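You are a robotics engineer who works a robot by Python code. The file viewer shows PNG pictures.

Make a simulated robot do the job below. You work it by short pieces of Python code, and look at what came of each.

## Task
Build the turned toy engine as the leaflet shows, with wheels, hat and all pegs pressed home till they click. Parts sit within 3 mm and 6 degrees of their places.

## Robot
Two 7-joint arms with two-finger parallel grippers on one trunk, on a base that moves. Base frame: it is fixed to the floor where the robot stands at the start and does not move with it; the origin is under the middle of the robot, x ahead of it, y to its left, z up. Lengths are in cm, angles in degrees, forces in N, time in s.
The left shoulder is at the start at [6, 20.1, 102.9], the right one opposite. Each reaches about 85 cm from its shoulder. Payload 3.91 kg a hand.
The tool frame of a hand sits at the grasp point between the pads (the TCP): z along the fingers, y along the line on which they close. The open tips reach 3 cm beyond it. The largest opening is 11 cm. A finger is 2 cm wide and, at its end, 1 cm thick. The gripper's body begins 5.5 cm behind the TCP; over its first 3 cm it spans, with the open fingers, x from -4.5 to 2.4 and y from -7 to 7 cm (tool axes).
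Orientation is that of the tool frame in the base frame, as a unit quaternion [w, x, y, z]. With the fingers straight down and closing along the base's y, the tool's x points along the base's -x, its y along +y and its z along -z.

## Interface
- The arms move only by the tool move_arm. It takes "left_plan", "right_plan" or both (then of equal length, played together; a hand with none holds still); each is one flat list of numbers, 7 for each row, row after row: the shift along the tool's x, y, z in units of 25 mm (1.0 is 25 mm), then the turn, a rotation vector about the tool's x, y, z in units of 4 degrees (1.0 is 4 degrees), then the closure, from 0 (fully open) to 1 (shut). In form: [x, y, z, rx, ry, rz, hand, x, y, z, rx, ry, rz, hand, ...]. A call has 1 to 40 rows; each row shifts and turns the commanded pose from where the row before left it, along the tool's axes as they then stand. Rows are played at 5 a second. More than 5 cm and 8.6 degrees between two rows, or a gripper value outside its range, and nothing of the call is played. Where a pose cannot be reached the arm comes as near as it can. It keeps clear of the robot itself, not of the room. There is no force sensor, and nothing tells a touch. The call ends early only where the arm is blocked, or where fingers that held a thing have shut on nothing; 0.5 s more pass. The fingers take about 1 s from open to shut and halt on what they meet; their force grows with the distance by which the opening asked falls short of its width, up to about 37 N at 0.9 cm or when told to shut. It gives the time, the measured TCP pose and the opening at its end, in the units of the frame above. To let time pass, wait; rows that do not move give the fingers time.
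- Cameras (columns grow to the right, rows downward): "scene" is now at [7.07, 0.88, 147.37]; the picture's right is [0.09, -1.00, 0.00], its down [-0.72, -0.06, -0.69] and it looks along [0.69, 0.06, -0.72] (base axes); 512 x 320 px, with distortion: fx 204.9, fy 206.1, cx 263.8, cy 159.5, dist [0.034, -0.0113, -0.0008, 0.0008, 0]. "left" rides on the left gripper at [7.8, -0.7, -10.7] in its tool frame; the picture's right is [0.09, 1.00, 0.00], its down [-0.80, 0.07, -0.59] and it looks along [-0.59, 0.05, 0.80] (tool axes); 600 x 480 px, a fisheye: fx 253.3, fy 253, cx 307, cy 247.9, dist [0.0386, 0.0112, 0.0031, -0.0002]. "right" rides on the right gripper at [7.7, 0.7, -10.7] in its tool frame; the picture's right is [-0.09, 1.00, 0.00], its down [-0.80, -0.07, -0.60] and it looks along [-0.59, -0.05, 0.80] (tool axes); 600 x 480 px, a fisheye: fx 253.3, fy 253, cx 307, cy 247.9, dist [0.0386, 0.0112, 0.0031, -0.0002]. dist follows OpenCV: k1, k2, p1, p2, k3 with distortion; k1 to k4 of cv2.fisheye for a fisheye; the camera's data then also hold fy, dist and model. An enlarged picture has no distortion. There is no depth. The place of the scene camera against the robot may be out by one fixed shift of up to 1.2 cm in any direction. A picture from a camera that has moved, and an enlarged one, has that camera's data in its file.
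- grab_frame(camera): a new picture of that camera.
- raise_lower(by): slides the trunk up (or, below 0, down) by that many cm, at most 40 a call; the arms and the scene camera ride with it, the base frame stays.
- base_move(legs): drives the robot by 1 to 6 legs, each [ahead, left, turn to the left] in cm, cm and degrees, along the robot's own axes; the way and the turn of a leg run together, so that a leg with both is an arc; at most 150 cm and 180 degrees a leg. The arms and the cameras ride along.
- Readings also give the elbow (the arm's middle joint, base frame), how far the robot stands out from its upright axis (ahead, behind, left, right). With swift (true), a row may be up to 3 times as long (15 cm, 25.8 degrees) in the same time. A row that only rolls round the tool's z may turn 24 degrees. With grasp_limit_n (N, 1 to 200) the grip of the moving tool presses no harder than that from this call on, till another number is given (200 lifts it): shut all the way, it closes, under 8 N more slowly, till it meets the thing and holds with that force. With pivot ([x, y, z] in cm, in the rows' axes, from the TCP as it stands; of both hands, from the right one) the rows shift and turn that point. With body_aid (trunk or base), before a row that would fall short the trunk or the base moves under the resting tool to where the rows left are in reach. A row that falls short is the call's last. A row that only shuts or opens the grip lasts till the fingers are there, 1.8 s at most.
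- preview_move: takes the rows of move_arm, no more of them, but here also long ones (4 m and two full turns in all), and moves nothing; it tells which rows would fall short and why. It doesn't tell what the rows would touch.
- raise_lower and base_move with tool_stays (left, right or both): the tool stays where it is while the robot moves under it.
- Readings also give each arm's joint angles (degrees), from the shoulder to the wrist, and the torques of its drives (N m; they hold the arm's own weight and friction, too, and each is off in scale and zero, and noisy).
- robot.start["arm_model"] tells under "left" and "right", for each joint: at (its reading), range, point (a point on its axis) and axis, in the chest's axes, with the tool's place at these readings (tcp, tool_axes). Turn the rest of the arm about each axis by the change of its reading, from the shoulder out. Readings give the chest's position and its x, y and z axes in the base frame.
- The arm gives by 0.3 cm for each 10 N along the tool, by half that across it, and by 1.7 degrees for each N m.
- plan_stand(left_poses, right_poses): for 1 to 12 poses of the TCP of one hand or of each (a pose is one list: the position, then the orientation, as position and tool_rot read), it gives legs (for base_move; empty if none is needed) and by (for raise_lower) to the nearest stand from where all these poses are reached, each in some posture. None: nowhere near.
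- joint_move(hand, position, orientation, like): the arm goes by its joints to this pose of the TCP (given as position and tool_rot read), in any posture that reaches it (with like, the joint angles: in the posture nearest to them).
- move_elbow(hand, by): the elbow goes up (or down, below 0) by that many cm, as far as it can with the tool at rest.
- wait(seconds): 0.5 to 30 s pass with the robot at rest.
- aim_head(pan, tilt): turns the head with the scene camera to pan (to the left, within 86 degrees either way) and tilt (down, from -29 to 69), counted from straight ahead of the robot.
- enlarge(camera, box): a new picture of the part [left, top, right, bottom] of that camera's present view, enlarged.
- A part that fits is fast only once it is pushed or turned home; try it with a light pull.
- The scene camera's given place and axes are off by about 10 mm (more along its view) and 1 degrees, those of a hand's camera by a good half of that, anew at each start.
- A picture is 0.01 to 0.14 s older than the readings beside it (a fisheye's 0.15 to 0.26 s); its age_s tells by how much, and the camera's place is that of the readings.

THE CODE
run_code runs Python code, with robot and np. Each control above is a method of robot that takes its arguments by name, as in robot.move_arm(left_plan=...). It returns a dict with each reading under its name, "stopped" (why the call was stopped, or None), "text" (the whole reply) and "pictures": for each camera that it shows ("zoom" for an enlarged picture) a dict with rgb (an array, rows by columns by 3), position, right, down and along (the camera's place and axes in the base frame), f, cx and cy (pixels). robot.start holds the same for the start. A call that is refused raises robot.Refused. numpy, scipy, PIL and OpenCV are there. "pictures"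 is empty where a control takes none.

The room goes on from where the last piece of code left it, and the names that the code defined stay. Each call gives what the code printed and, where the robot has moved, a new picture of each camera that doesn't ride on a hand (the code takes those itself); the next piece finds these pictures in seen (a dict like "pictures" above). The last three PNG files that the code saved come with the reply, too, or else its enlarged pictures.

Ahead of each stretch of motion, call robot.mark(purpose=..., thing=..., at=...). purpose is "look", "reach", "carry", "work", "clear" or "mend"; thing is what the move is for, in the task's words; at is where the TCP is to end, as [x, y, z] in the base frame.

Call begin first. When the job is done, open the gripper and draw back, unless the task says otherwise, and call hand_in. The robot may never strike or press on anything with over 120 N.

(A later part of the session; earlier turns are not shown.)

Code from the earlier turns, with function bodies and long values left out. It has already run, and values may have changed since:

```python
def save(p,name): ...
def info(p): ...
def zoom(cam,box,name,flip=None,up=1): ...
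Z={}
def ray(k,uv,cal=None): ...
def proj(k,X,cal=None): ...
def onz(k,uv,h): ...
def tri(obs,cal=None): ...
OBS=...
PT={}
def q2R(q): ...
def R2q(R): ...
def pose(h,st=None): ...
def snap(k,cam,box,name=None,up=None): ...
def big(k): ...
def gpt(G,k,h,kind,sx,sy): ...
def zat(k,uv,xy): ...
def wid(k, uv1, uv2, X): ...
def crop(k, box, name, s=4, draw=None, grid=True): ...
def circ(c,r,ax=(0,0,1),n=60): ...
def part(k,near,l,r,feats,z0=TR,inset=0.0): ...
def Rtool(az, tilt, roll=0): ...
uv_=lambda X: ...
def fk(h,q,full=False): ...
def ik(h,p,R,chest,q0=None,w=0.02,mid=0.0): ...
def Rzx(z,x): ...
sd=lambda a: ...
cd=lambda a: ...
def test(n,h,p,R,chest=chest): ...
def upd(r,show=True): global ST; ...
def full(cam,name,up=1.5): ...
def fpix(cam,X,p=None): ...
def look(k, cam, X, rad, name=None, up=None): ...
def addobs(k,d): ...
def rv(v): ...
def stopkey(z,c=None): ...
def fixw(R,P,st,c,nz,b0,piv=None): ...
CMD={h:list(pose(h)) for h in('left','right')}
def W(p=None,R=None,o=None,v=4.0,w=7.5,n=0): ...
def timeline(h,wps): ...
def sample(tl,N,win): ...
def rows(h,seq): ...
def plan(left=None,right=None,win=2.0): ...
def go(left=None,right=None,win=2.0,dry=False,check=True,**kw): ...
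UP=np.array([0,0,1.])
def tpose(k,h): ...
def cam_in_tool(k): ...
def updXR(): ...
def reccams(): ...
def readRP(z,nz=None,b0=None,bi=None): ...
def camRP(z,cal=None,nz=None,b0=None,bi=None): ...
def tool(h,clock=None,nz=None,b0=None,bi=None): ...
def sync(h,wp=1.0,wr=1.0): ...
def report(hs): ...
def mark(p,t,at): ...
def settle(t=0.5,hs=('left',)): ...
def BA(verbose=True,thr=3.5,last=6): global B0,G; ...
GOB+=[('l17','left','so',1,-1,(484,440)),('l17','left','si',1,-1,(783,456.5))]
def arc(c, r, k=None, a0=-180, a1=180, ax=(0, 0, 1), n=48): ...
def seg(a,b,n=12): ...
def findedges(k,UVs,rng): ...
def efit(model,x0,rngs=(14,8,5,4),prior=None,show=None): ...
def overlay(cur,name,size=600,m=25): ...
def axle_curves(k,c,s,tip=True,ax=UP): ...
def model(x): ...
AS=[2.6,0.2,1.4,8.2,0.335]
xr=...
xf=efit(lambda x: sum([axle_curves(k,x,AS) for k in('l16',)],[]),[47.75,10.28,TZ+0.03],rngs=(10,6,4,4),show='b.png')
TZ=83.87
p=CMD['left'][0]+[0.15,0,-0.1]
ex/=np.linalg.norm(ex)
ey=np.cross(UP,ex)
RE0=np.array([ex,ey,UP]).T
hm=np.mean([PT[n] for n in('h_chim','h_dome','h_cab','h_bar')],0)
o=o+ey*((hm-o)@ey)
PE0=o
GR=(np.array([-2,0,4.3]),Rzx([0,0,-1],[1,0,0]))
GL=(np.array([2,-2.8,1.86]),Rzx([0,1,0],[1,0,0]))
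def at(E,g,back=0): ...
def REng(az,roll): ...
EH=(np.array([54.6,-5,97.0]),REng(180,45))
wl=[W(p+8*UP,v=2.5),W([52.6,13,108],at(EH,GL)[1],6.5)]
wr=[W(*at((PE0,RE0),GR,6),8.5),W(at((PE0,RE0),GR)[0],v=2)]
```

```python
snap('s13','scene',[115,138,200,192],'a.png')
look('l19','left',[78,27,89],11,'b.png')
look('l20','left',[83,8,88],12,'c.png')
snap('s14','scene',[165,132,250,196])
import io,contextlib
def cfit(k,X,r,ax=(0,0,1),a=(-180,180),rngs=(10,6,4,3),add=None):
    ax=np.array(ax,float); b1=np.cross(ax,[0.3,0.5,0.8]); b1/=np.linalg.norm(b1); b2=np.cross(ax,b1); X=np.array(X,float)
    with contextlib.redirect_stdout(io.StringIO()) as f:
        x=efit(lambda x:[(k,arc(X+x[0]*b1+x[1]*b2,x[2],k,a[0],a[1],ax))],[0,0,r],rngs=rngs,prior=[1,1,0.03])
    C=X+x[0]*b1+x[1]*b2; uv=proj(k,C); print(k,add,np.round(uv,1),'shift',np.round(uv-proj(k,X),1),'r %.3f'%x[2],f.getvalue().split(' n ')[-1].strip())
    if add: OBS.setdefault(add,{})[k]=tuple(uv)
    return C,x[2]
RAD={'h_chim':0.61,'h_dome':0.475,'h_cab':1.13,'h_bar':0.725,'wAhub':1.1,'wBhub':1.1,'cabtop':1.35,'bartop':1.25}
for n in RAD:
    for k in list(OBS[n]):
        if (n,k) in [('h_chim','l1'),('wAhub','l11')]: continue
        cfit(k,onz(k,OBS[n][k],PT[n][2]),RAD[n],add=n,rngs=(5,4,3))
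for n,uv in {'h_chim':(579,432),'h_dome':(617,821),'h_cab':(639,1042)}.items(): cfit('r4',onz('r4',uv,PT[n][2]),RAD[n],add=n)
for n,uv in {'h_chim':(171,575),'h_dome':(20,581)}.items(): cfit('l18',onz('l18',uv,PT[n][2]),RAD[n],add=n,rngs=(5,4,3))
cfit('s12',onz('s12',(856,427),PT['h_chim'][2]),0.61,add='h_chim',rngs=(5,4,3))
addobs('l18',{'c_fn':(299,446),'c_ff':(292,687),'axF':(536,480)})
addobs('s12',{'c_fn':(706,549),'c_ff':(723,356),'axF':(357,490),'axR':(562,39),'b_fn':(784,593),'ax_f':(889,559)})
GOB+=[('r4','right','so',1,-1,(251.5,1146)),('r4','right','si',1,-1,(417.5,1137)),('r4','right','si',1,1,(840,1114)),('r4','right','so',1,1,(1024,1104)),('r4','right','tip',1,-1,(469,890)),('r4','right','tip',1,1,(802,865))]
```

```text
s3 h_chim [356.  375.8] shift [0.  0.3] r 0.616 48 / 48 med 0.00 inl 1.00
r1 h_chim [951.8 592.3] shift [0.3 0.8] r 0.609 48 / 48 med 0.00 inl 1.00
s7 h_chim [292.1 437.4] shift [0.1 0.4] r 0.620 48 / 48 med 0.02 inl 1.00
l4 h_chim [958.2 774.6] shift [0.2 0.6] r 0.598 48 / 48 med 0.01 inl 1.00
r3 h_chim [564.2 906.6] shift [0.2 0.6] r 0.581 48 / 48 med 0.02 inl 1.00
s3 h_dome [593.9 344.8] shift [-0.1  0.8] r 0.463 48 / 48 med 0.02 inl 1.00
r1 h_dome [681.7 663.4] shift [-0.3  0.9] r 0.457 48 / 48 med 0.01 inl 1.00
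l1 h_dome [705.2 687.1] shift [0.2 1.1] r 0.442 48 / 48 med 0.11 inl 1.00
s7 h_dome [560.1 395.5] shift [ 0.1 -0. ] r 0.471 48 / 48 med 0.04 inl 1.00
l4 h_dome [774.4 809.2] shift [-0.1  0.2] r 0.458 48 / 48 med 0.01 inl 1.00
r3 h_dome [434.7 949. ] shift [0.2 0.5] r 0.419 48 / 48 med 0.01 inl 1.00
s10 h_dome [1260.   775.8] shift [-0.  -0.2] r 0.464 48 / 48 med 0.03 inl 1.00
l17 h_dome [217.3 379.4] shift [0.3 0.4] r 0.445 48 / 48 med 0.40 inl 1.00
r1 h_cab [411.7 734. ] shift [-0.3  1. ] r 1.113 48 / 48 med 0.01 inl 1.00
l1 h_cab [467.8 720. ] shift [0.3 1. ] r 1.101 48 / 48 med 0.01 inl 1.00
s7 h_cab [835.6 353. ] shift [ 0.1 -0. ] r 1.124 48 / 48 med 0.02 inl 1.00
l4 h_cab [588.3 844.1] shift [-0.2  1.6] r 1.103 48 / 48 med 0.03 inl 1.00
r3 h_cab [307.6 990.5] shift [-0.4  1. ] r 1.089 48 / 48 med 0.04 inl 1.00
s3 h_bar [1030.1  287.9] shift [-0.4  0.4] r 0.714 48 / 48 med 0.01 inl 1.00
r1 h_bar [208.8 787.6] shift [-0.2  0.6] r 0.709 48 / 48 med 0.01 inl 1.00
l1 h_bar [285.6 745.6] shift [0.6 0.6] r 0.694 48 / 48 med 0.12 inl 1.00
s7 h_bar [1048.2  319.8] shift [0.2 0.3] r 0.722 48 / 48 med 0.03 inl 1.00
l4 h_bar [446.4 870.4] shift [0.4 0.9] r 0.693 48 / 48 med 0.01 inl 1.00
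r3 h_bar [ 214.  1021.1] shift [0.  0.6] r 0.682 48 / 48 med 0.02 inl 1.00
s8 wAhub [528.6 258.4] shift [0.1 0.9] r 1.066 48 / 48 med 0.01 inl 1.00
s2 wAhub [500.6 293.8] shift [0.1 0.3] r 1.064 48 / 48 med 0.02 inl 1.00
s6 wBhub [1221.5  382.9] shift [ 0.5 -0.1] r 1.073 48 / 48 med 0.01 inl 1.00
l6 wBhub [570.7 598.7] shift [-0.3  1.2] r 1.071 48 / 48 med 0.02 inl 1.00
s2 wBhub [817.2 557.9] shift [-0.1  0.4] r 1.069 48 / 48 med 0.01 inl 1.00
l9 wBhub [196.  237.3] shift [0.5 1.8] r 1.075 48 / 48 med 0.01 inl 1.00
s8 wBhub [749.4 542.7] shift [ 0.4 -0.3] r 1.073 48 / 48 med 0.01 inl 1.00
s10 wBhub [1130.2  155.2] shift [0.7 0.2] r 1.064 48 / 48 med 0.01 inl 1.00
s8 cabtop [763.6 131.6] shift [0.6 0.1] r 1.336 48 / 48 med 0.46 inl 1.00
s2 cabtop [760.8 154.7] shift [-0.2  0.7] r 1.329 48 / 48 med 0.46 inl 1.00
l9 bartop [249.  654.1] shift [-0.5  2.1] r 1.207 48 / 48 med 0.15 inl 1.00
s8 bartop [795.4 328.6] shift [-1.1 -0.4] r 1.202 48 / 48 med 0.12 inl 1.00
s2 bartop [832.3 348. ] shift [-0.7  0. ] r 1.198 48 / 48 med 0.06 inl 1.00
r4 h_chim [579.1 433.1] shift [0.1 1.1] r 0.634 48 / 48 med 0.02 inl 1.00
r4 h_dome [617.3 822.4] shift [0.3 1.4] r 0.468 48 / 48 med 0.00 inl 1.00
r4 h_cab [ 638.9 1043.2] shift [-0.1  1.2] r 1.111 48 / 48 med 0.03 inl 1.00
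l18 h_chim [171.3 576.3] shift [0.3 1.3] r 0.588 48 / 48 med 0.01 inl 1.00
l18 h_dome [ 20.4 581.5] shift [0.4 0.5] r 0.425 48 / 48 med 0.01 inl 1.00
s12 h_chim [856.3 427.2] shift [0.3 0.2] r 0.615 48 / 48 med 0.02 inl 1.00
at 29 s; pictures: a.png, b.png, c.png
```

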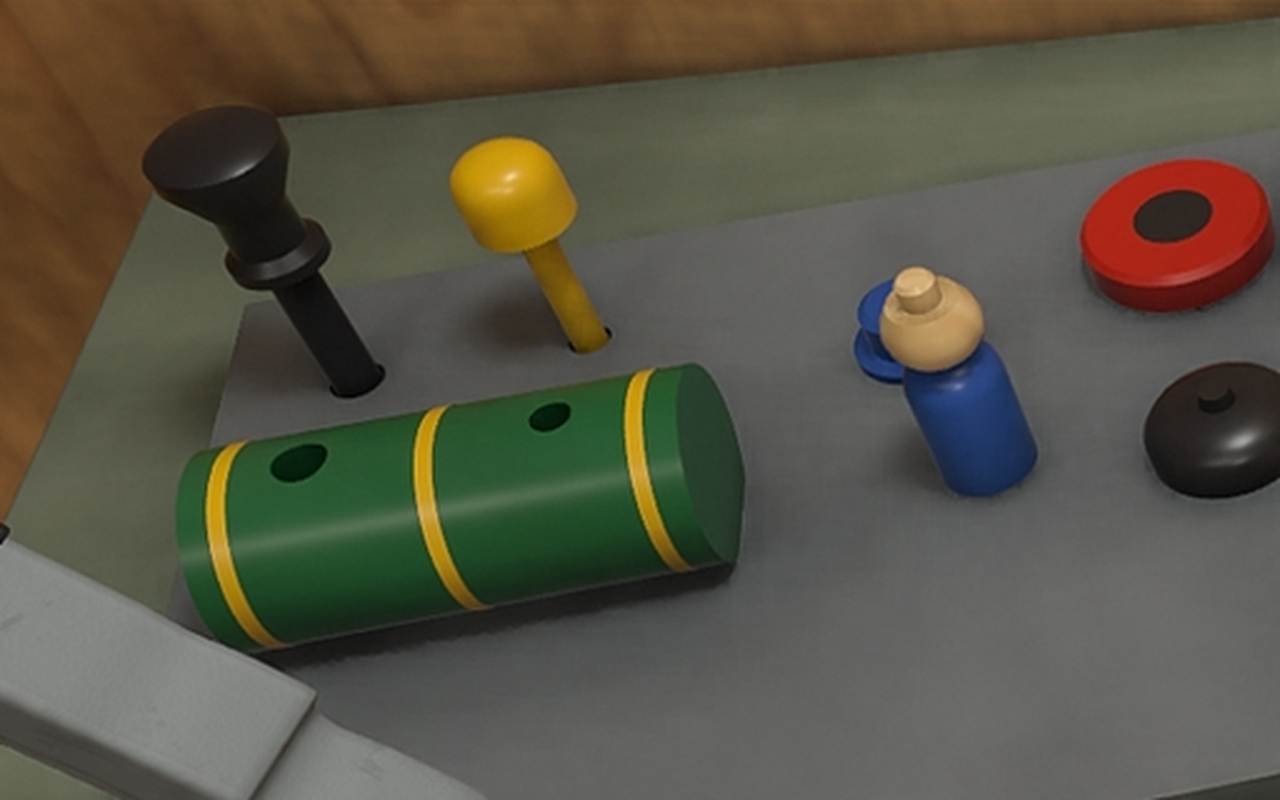

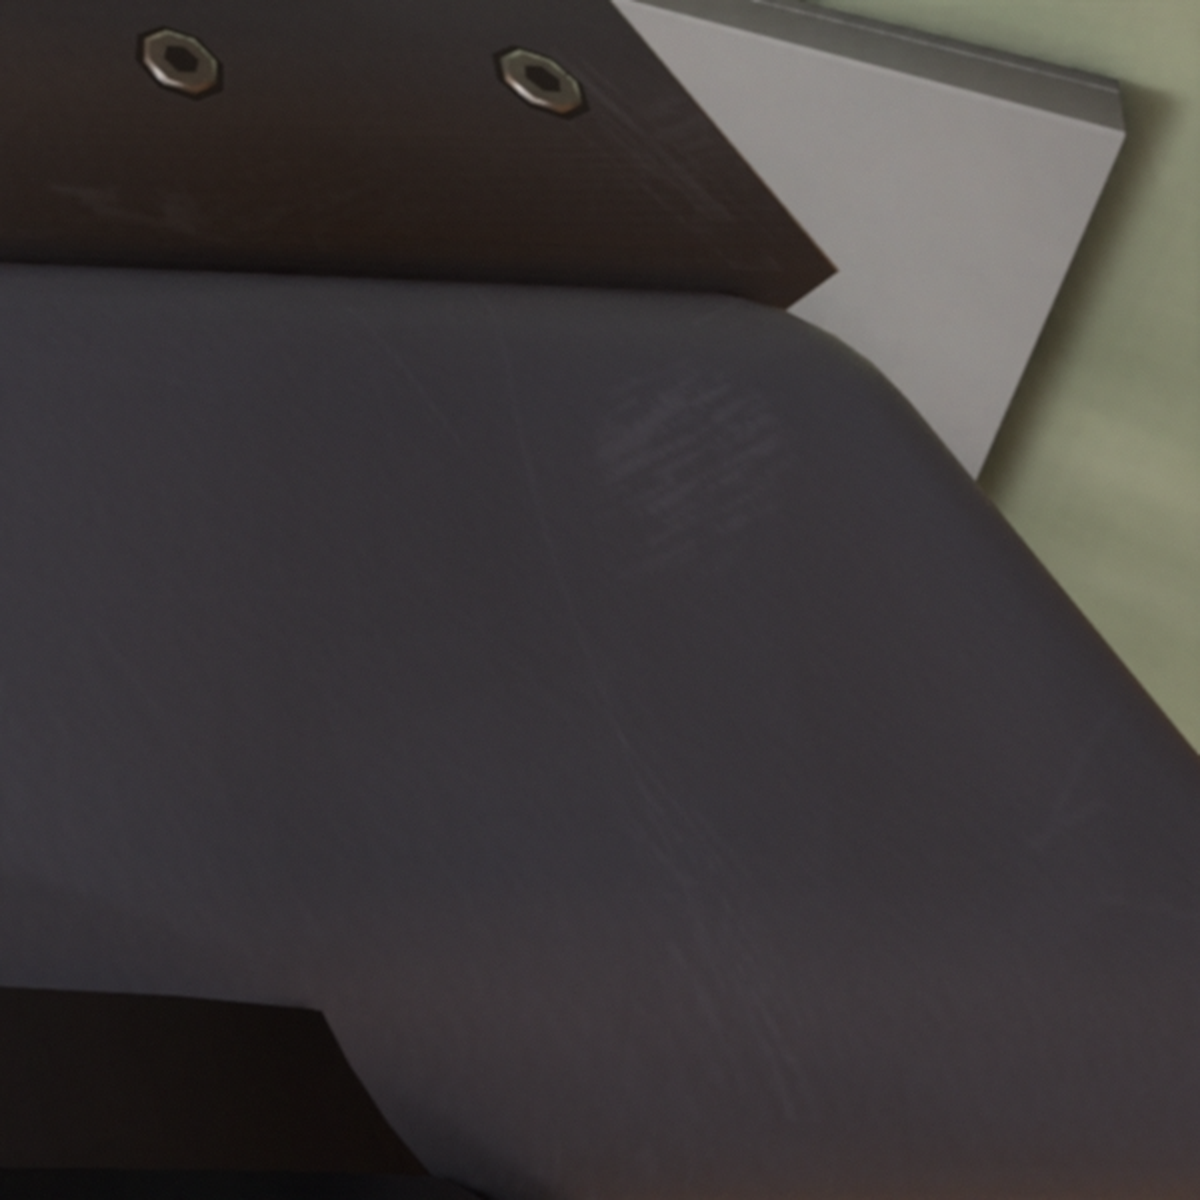

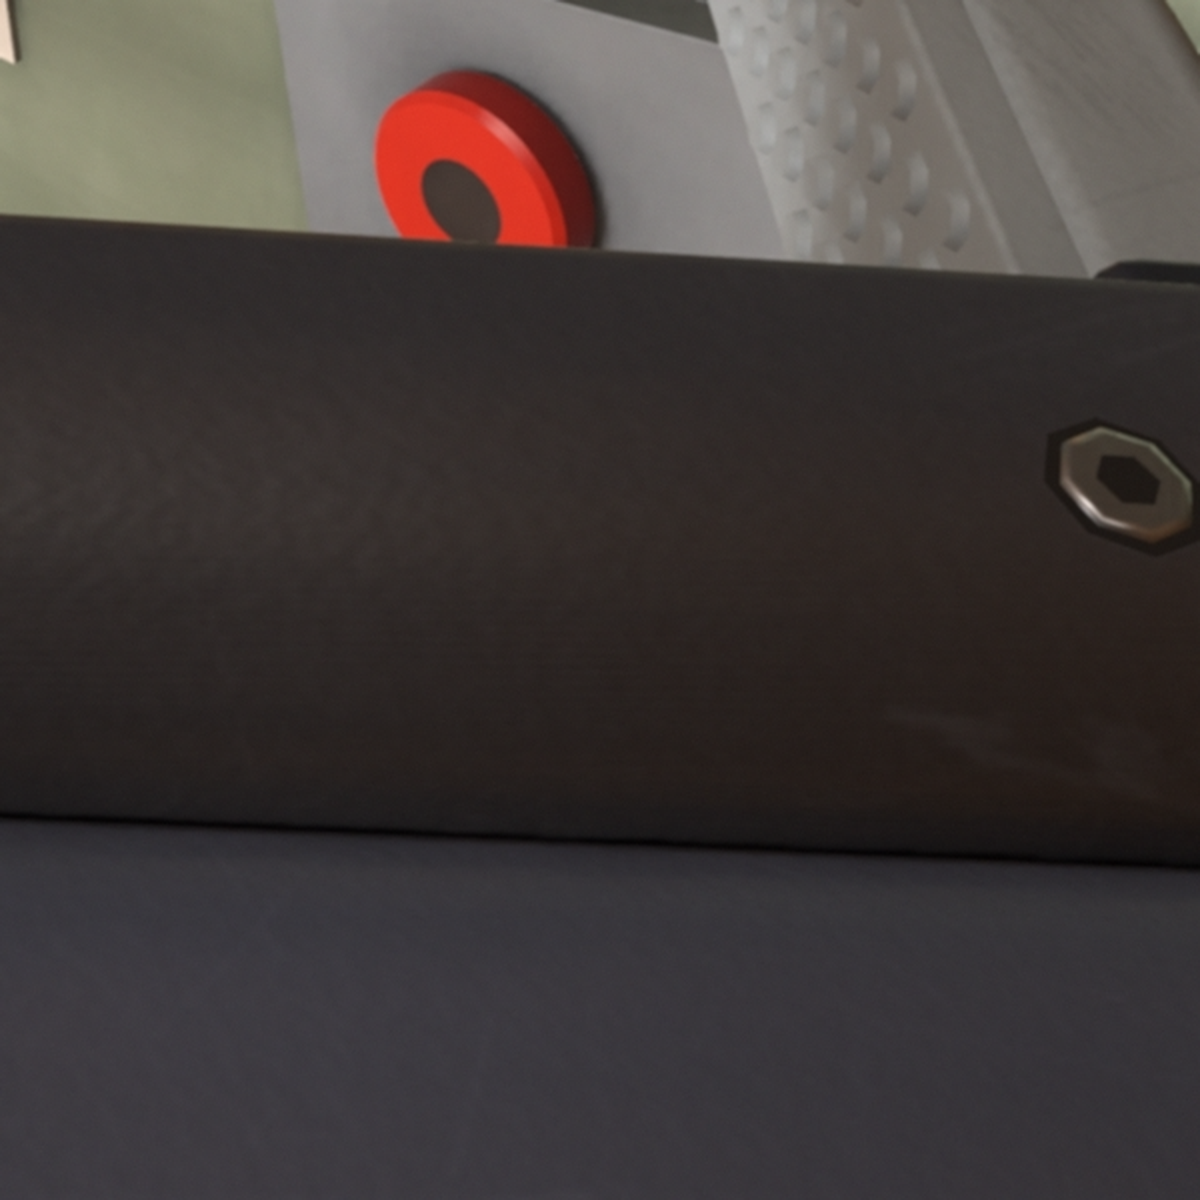

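```python
addobs('l19',{'tray_tl':(1126,133),'tray_bl':(1116,80)})
addobs('l18',{'tray_tr':(47,1132),'tray_br':(77,1116)})
addobs('s13',{'b_h1':(299,463),'b_h2':(549.5,416.5),'drvtop':(913,279),'knob':(1213,390)})
for k,n in(('s13','wAhub'),('s14','wBhub'),('s14','cabtop'),('s14','bartop')): cfit(k,PT[n],RAD[n]-0.03,add=n)
BA(['axR','axF','b_fn','h_chim','wAhub','wBhub'],last=4)
print(tool('right')[0]-CMD['right'][0],tool('left')[0]-CMD['left'][0])
xr=efit(lambda x: sum([axle_curves(k,x,AS) for k in('l14b','s10','s12')],[]),xr,rngs=(10,6,4,4))
xf=efit(lambda x: sum([axle_curves(k,x,AS) for k in('l18','s12')],[]),[*PT['axF'][:2],TZ],rngs=(10,6,4,4),show='a.png')
print(np.linalg.norm((xr-xf)[:2]))
```

```text
s13 wAhub [1172.9  216.3] shift [0.3 0.4] r 1.073 48 / 48 med 0.00 inl 1.00
s14 wBhub [690.1 542.2] shift [0.3 0.4] r 1.071 48 / 48 med 0.05 inl 1.00
s14 cabtop [704.1 131.1] shift [0.7 0.2] r 1.334 48 / 48 med 0.43 inl 1.00
s14 bartop [735.9 328.2] shift [-0.9 -0.1] r 1.200 48 / 48 med 0.07 inl 1.00
cost 79.6 n 651 params 257
scene [-0.075 -0.953  1.529  0.699  0.267  0.276] sd [0.076 0.095 0.099 0.067 0.049 0.046]
left [-0.081  0.238  0.658 -0.164  0.434  0.082] sd [0.009 0.039 0.047 0.061 0.042 0.037]
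right [-0.224  0.16  -0.249 -0.211  0.213 -0.133] sd [0.01  0.04  0.047 0.067 0.047 0.043]
G [ 0.96   0.08   2.949  2.319 -6.433  2.524  4.6   -0.005] B0 [ 0.062 -0.008  0.013] BI {'left': array([-0.15 , -0.108,  0.006,  0.052,  0.033, -0.036]), 'right': array([ 0.075,  0.048,  0.066, -0.008,  0.015, -0.005])}
  big ('s6', 'left', 'tip', -1, 1) [-3.507  1.475]
  big ('r4', 'right', 'tip', 1, 1) [-4.106 -0.61 ]
('left', 22.9) [ 0.003 -0.043  0.029 -0.001  0.003  0.005] [ 0.081 -0.005 -0.011]
('left', 29.4) [ 0.073  0.03  -0.063  0.012 -0.003  0.013] [-0.04   0.003 -0.004]
('right', 29.4) [-0.012  0.017 -0.044  0.005  0.002  0.005] [-0.021 -0.025 -0.017]
('scene', 29.4) [ 0.003 -0.016  0.008 -0.001 -0.008  0.002] 
h_chim [52.306 -0.66  87.695] [0.065 0.059 0.076]
b_fn [48.937  1.25  83.984] [0.066 0.06  0.08 ]
wBhub [77.094  3.725 87.197] [0.085 0.065 0.098]
wAhub [88.748 14.299 87.197] [0.104 0.075 0.099]
axR [61.508 10.112 92.063] [0.067 0.064 0.08 ]
axF [47.906 10.26  92.117] [0.067 0.064 0.087]
[0.108 0.133 0.09 ] [-0.098  0.105  0.13 ]
fit [61.522 10.135 83.909] sd [0.003 0.003 0.006] n 342 / 342 med 0.49 inl 0.86
fit [47.894 10.279 83.923] sd [0.003 0.003 0.008] n 228 / 228 med 0.50 inl 0.94
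13.628235755004418
at 29 s; pictures: a.png
```

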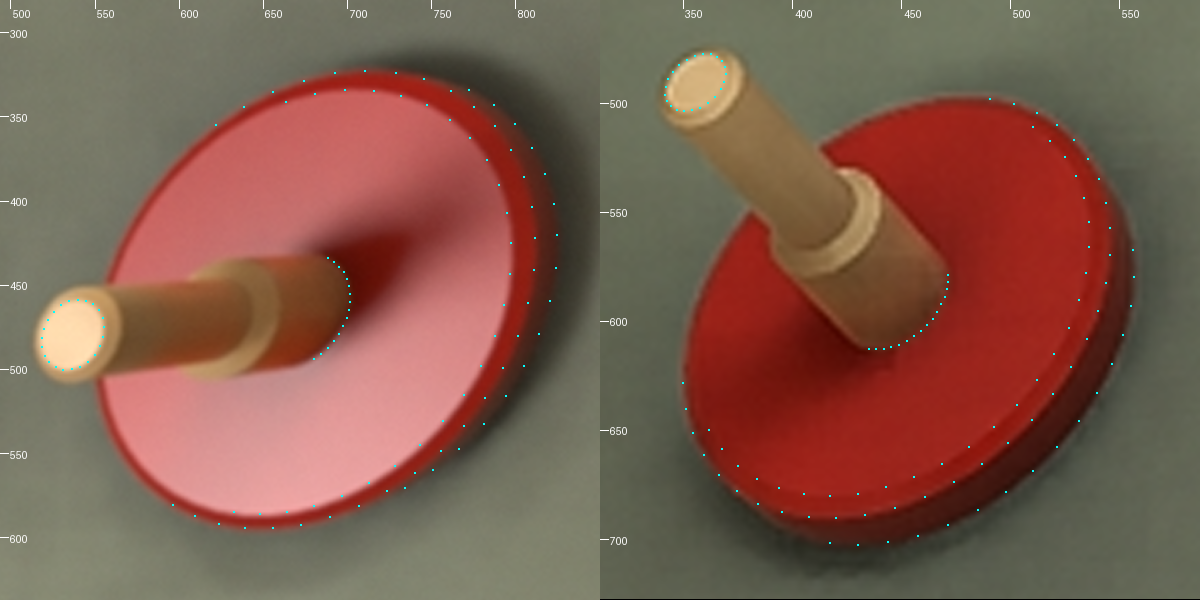

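```python
TZ=83.95; TR=85.77
CMD['right'][0]=CMD['right'][0]+[0.04,0.08,0.05]
mark('reach','chassis',CMD['right'][0])
go(right=[W(o=0)],win=0.9,grasp_limit_n=200)
pr,Rr=at(EH,GR)
mark('carry','chassis',pr)
wr=[W(CMD['right'][0]+3*UP,v=2),W(pr,Rr,w=7)]
go(right=wr,dry=True)
go(right=wr)
settle(hs=('right',))
CH=3.71
def chassis_curves(k,P,R,wheels=False):
    C=(camRP(Z[k])[1]-P)@R; T=lambda X:P+np.array(X,float)@R.T; out=[]
    if C[2]>CH+1:
        for s,r in((7.3,0.62),(1.5,0.47),(-4.6,1.12),(-9.4,0.72)): out.append(arc(T([s,0,CH]),r,k,ax=R[:,2],n=30))
    for sy,r in((1,0.70),(-1,0.53)):
        if C[1]*sy>3.8 and not wheels:
            for s in(6.8,-6.8): out.append(arc(T([s,2.8*sy,1.2]),r,k,ax=R[:,1],n=30))
        if C[1]*sy>2.8 or C[2]>CH: out.append(T(seg([-11.2,2.8*sy,CH],[11,2.8*sy,CH],30)))
        if C[1]*sy>2.8 or C[2]<0: out.append(T(seg([-9.7 if not wheels else -4,2.8*sy,0],[9.7 if not wheels else 4,2.8*sy,0],24)))
    if C[2]>CH: out+=[T(seg([-11.4,-2.6,CH],[-11.4,2.6,CH])),T(seg([11.2,-2.6,CH],[11.2,2.6,CH]))]
    Rc,Pc=camRP(Z[k])
    return [(k,X) for X in out if ((X-Pc)@Rc[:,2]).min()>0.5]
def posefit(curves,ks,E,rngs=(25,14,8,5,4),show=None,prior=(1,1,1,3,3,3),size=600):
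    f=lambda x:(E[0]+x[:3],rv(x[3:])@E[1])
    m=lambda x:sum([curves(k,*f(x)) for k in ks],[])
    x=efit(m,np.zeros(6),rngs=rngs,prior=np.array(prior,float))
    if show: overlay(m(x),show,size)
    return f(x)
look('l21','left',EH[0]+2*UP,12,'a.png')
look('s15','scene',EH[0]+2*UP,12,'b.png')
E1=posefit(chassis_curves,['l21','s15'],EH,show='c.png',size=800)
```

```text
rows 1 chest [19.54, -20.95, 102.96]
right t 30.8 cmd [54.494 -9.613 88.238] err [-0.04 -0.03  0.08] camerr [-0.01  0.05  0.09] rot [-0.23  0.07 -0.14] open 5.56 
   q [-48.0, 51.3, -0.3, 96.5, -17.6, 48.9, 137.5] tau [-3.32, -12.53, 1.37, -3.42, -0.06, 0.16, 0.09]
rows 16 every row is in reach
rows 16 chest [19.6, -21.01, 102.9]
right t 34.3 cmd [ 56.6    -8.041 100.041] err [-0.16  0.07  0.06] camerr [-0.11  0.03  0.06] rot [ 0.08 -0.    0.19] open 5.56 
   q [1.0, 42.1, 48.6, 108.6, -22.5, 26.7, 53.5] tau [-4.85, -11.6, 5.15, -4.24, 0.33, -1.16, 0.13]
right t 34.8 cmd [ 56.6    -8.041 100.041] err [-0.17  0.07  0.01] camerr [-0.11  0.03  0.01] rot [0.   0.08 0.12] open 5.56 
   q [0.9, 42.1, 48.5, 108.6, -22.5, 26.7, 53.6] tau [-4.77, -12.28, 5.48, -4.63, 0.42, -1.09, 0.15]
fit [-0.067  0.014  0.059  0.127 -0.008  0.322] sd [0.005 0.005 0.005 0.078 0.045 0.031] n 387 / 426 med 0.52 inl 0.81
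at 35 s; pictures: scene, a.png, b.png, c.png
```

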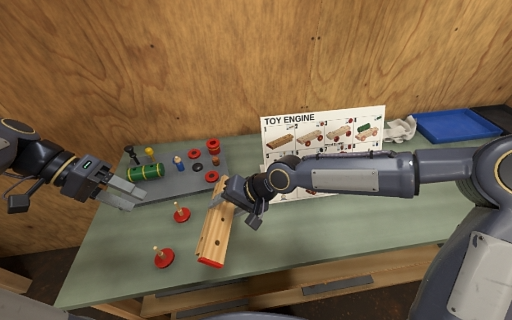

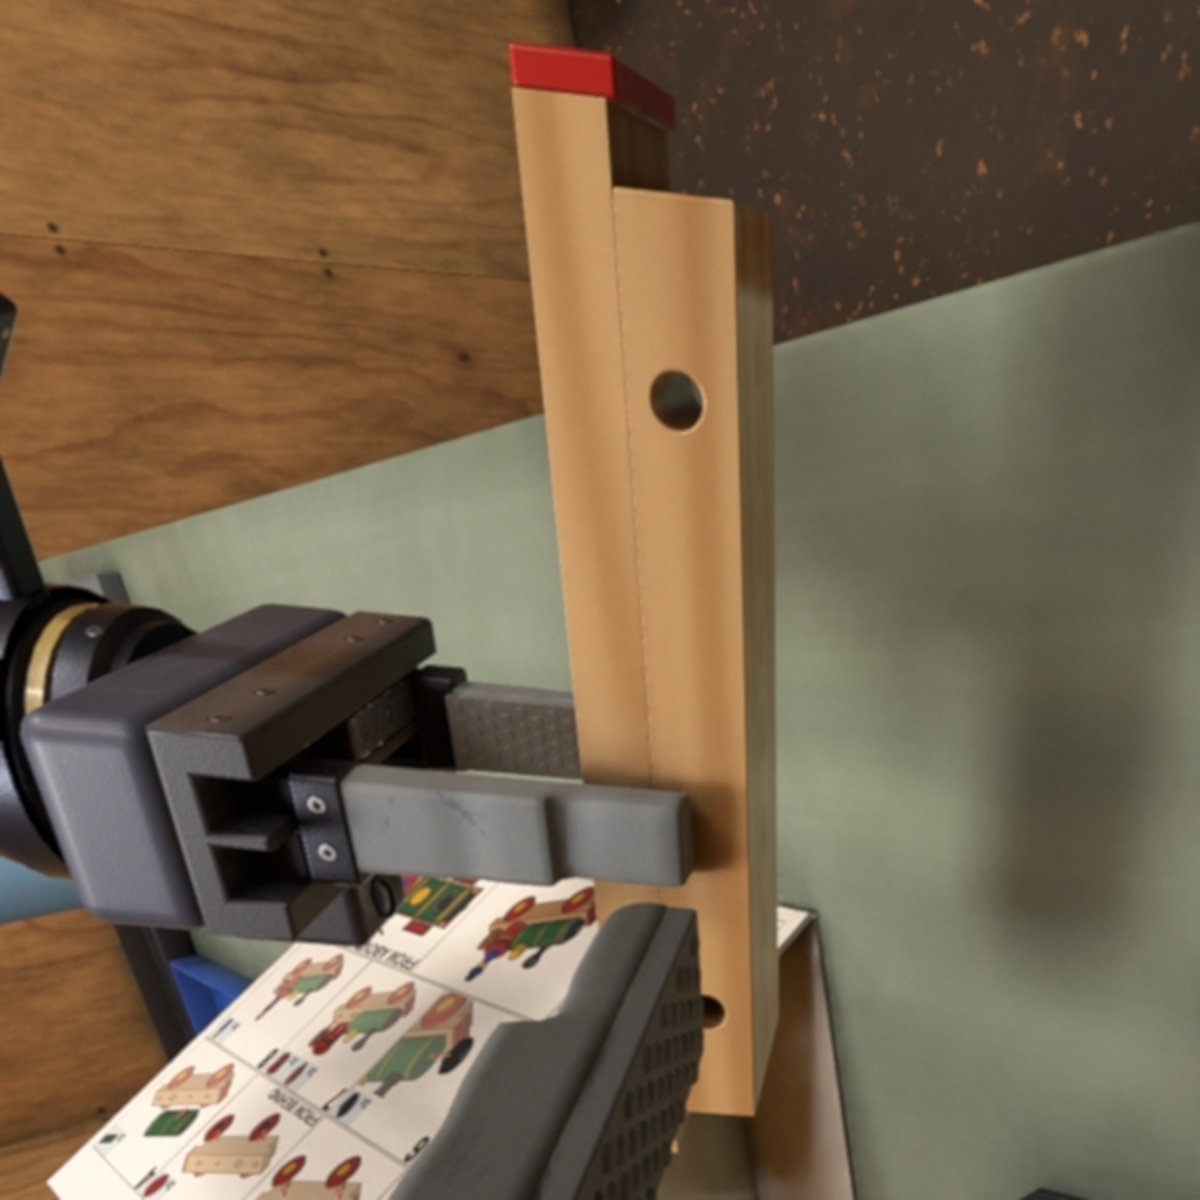

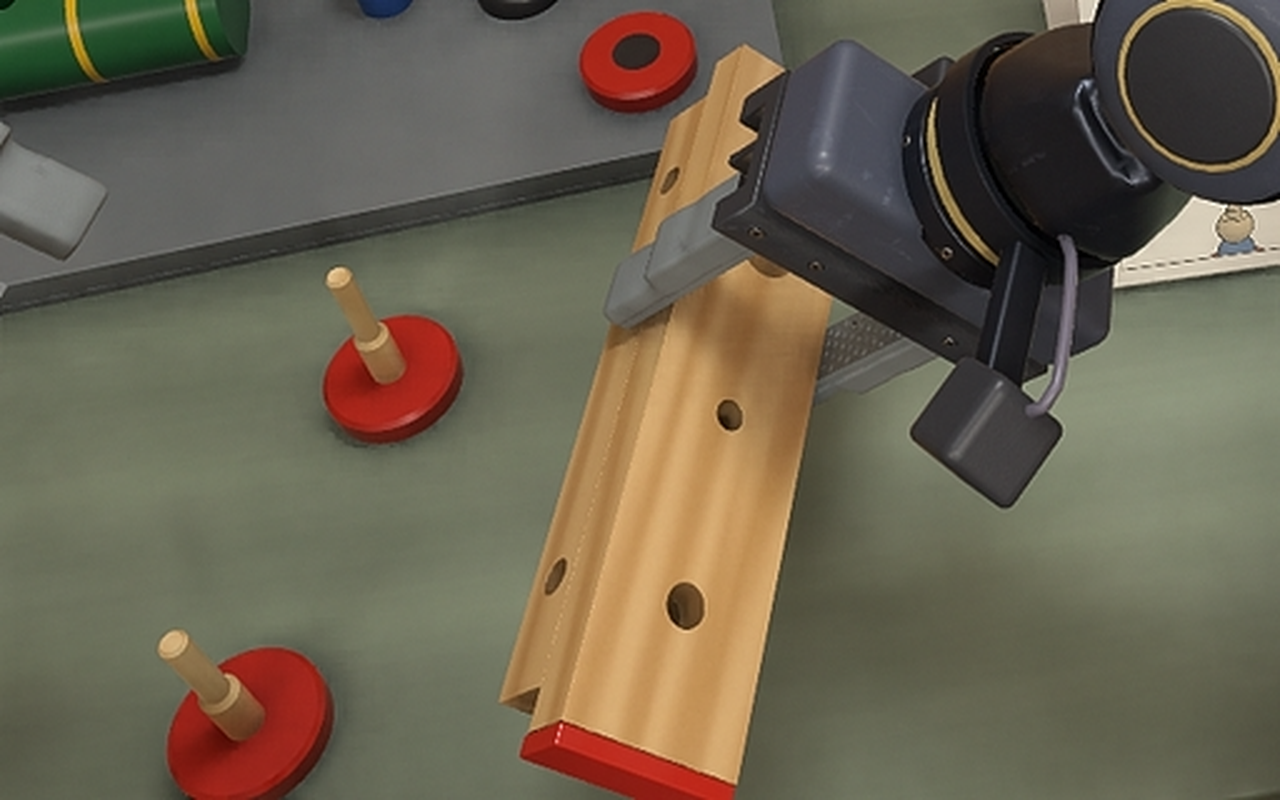

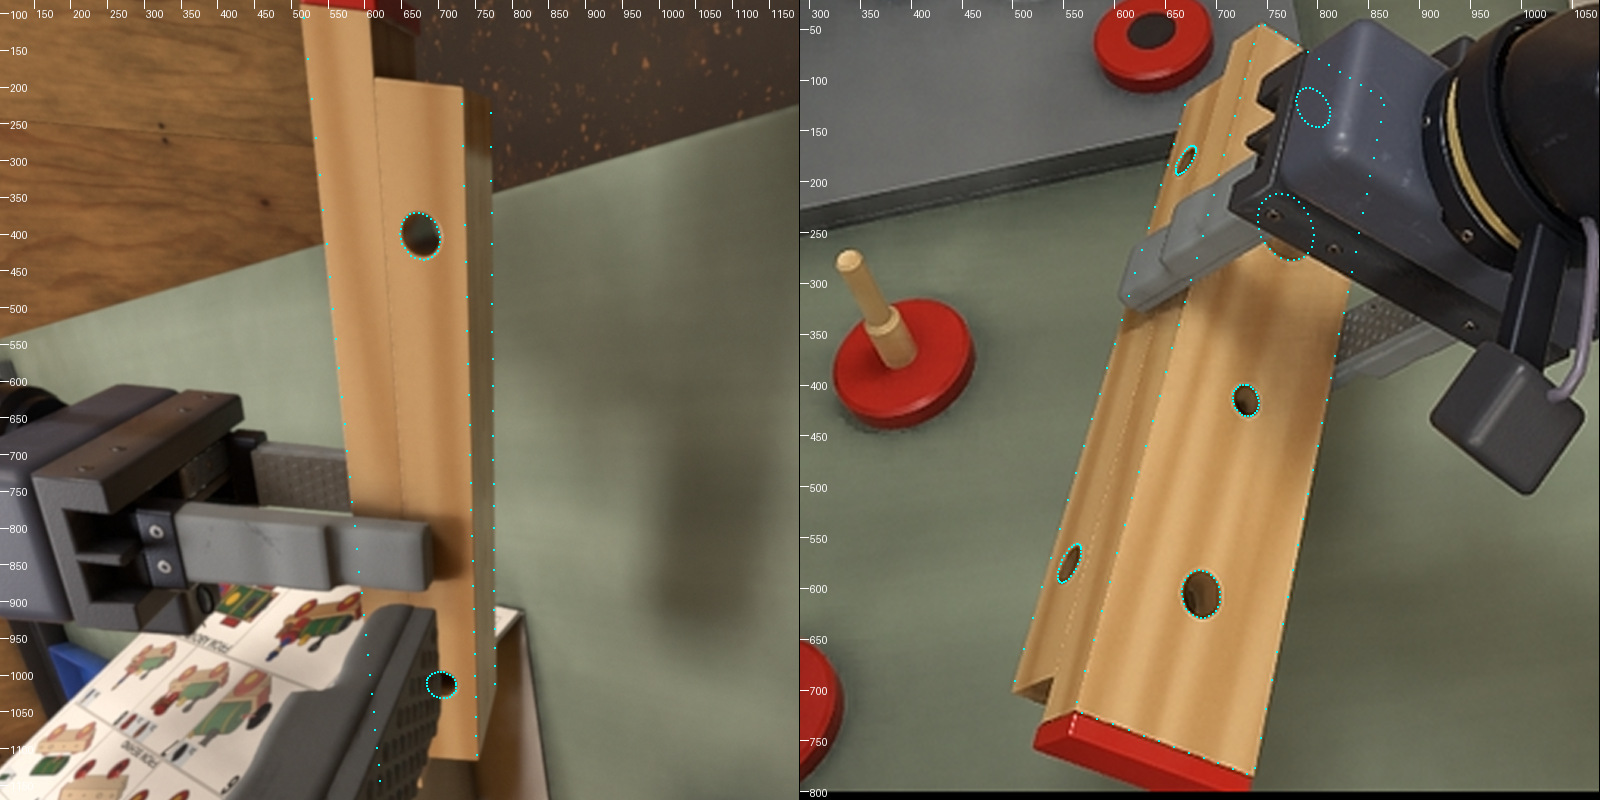

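```python
wl=[W(*at(E1,GL,7),6.5),W(at(E1,GL)[0],v=2)]
go(left=wl,dry=True)
mark('reach','chassis',at(E1,GL)[0])
go(left=wl)
go(left=[W(o=0)],win=0.9,grasp_limit_n=200)
report(['right'])
look('s16','scene',EH[0]+4*UP,14,'a.png')
```

```text
rows 9 every row is in reach
rows 9 chest [19.6, -21.03, 102.9]
left t 37.0 cmd [ 52.529  -4.34  100.356] err [-0.13 -0.11 -0.11] camerr [-0.09 -0.17 -0.03] rot [ 0.07 -0.08 -0.14] open 6.48 
   q [2.9, 4.0, -10.7, 122.9, 28.4, 62.0, -28.8] tau [-2.08, -5.26, 1.08, -4.73, 0.71, 0.31, -0.07]
rows 1 chest [19.6, -21.03, 102.9]
left t 38.4 cmd [ 52.529  -4.34  100.356] err [-0.06 -0.05 -0.13] camerr [ 0.1  -0.16 -0.15] rot [ 0.   -0.02 -0.11] open 3.79 
   q [2.9, 4.2, -10.7, 122.8, 28.5, 62.1, -28.8] tau [-2.45, -5.99, 1.13, -4.46, 0.85, 0.5, -0.04]
right t 38.4 cmd [ 56.6    -8.041 100.041] err [-0.13  0.06  0.09] camerr [-0.07 -0.02  0.14] rot [ 0.02  0.14 -0.09] open 5.56 
   q [0.9, 42.1, 48.6, 108.5, -22.4, 26.9, 53.6] tau [-5.02, -12.11, 5.68, -4.09, 0.42, -1.09, 0.07]
at 38 s; pictures: scene, a.png
```

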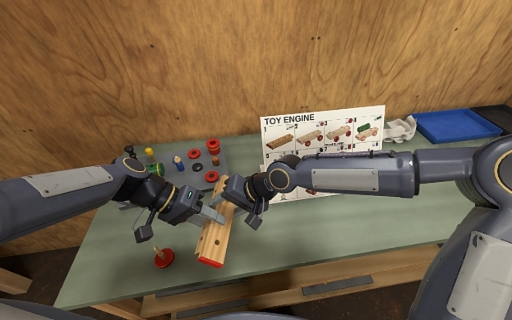

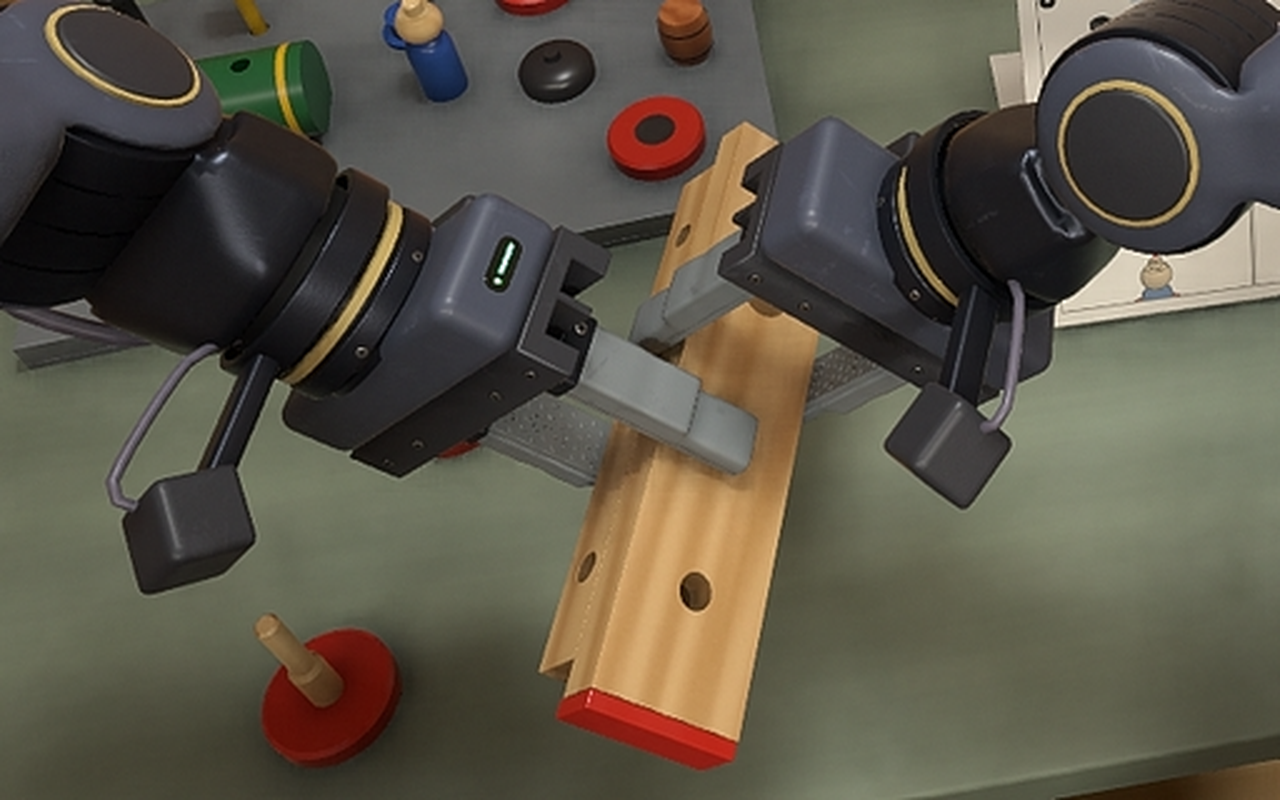

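```python
pr,Rr=at(EH,GR,6)
mark('clear','chassis',pr)
go(right=[W(o=8.0)],win=0.9)
d=xf-xr; azS=np.degrees(np.arctan2(d[1],d[0])); RS=REng(azS,90); ES=(np.array([*((xf+xr)/2)[:2],TZ+4.2])-1.2*RS[:,2],RS)
go(right=[W(pr,v=2.5)])
ph,Rh=at(ES,GL,7.7)
mark('carry','chassis',ph)
go(left=[W(ph+1.5*UP,Rh,v=3,w=6.5),W(ph,v=1)])
settle()
Eh=(ES[0]+7.7*UP,RS)
look('r5','right',ES[0]+4*UP,13,'a.png')
look('s17','scene',ES[0]+4*UP,12,'b.png')
look('l22','left',Eh[0]+RS@[2,-2.8,1.8],6.5)
E2=posefit(chassis_curves,['r5','s17','l22'],Eh,show='c.png')
for s,a in((6.8,xf),(-6.8,xr)): print(E2[0]+E2[1]@[s,2.8,1.2]-a)
```

```text
rows 1 chest [19.6, -21.03, 102.9]
right t 39.2 cmd [ 56.6    -8.041 100.041] err [-0.02  0.16  0.08] camerr [-0.12  0.06 -0.03] rot [-0.02  0.21 -0.03] open 8.01 
   q [0.8, 42.2, 48.5, 108.4, -22.4, 26.9, 53.6] tau [-4.58, -11.65, 4.5, -3.7, 0.19, -0.7, 0.12]
rows 5 chest [19.6, -21.04, 102.9]
right t 40.8 cmd [ 56.6   -12.283 104.283] err [-0.23 -0.   -0.11] camerr [-0.3   0.11 -0.22] rot [-0.06  0.23  0.06] open 8.01 
   q [11.2, 35.4, 57.3, 109.6, -16.5, 34.7, 48.7] tau [-4.42, -9.92, 4.29, -4.45, 0.25, -0.71, 0.07]
rows 11 chest [19.59, -21.03, 102.9]
left t 43.5 cmd [52.701  9.568 98.65 ] err [-0.12 -0.02 -0.07] camerr [-0.07 -0.02  0.01] rot [ 0.27  0.42 -0.15] open 3.79 
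   q [0.6, -0.2, -8.3, 118.7, -23.3, 60.6, 2.0] tau [-2.33, -5.94, 1.61, -6.08, 0.03, -0.01, -0.08]
left t 44.0 cmd [52.701  9.568 98.65 ] err [-0.11 -0.02 -0.06] camerr [-0.06 -0.02  0.02] rot [ 0.25  0.4  -0.14] open 3.79 
   q [0.6, -0.2, -8.3, 118.7, -23.2, 60.6, 2.0] tau [-2.38, -5.54, 1.42, -6.27, -0.02, -0.04, -0.03]
fit [-0.045 -0.04   0.209  0.123  0.571  0.163] sd [0.005 0.005 0.005 0.091 0.04  0.033] n 572 / 690 med 1.15 inl 0.72
[-0.055 -0.054  9.402]
[-0.084 -0.015  9.28 ]
at 44 s; pictures: scene, a.png, b.png, c.png
```

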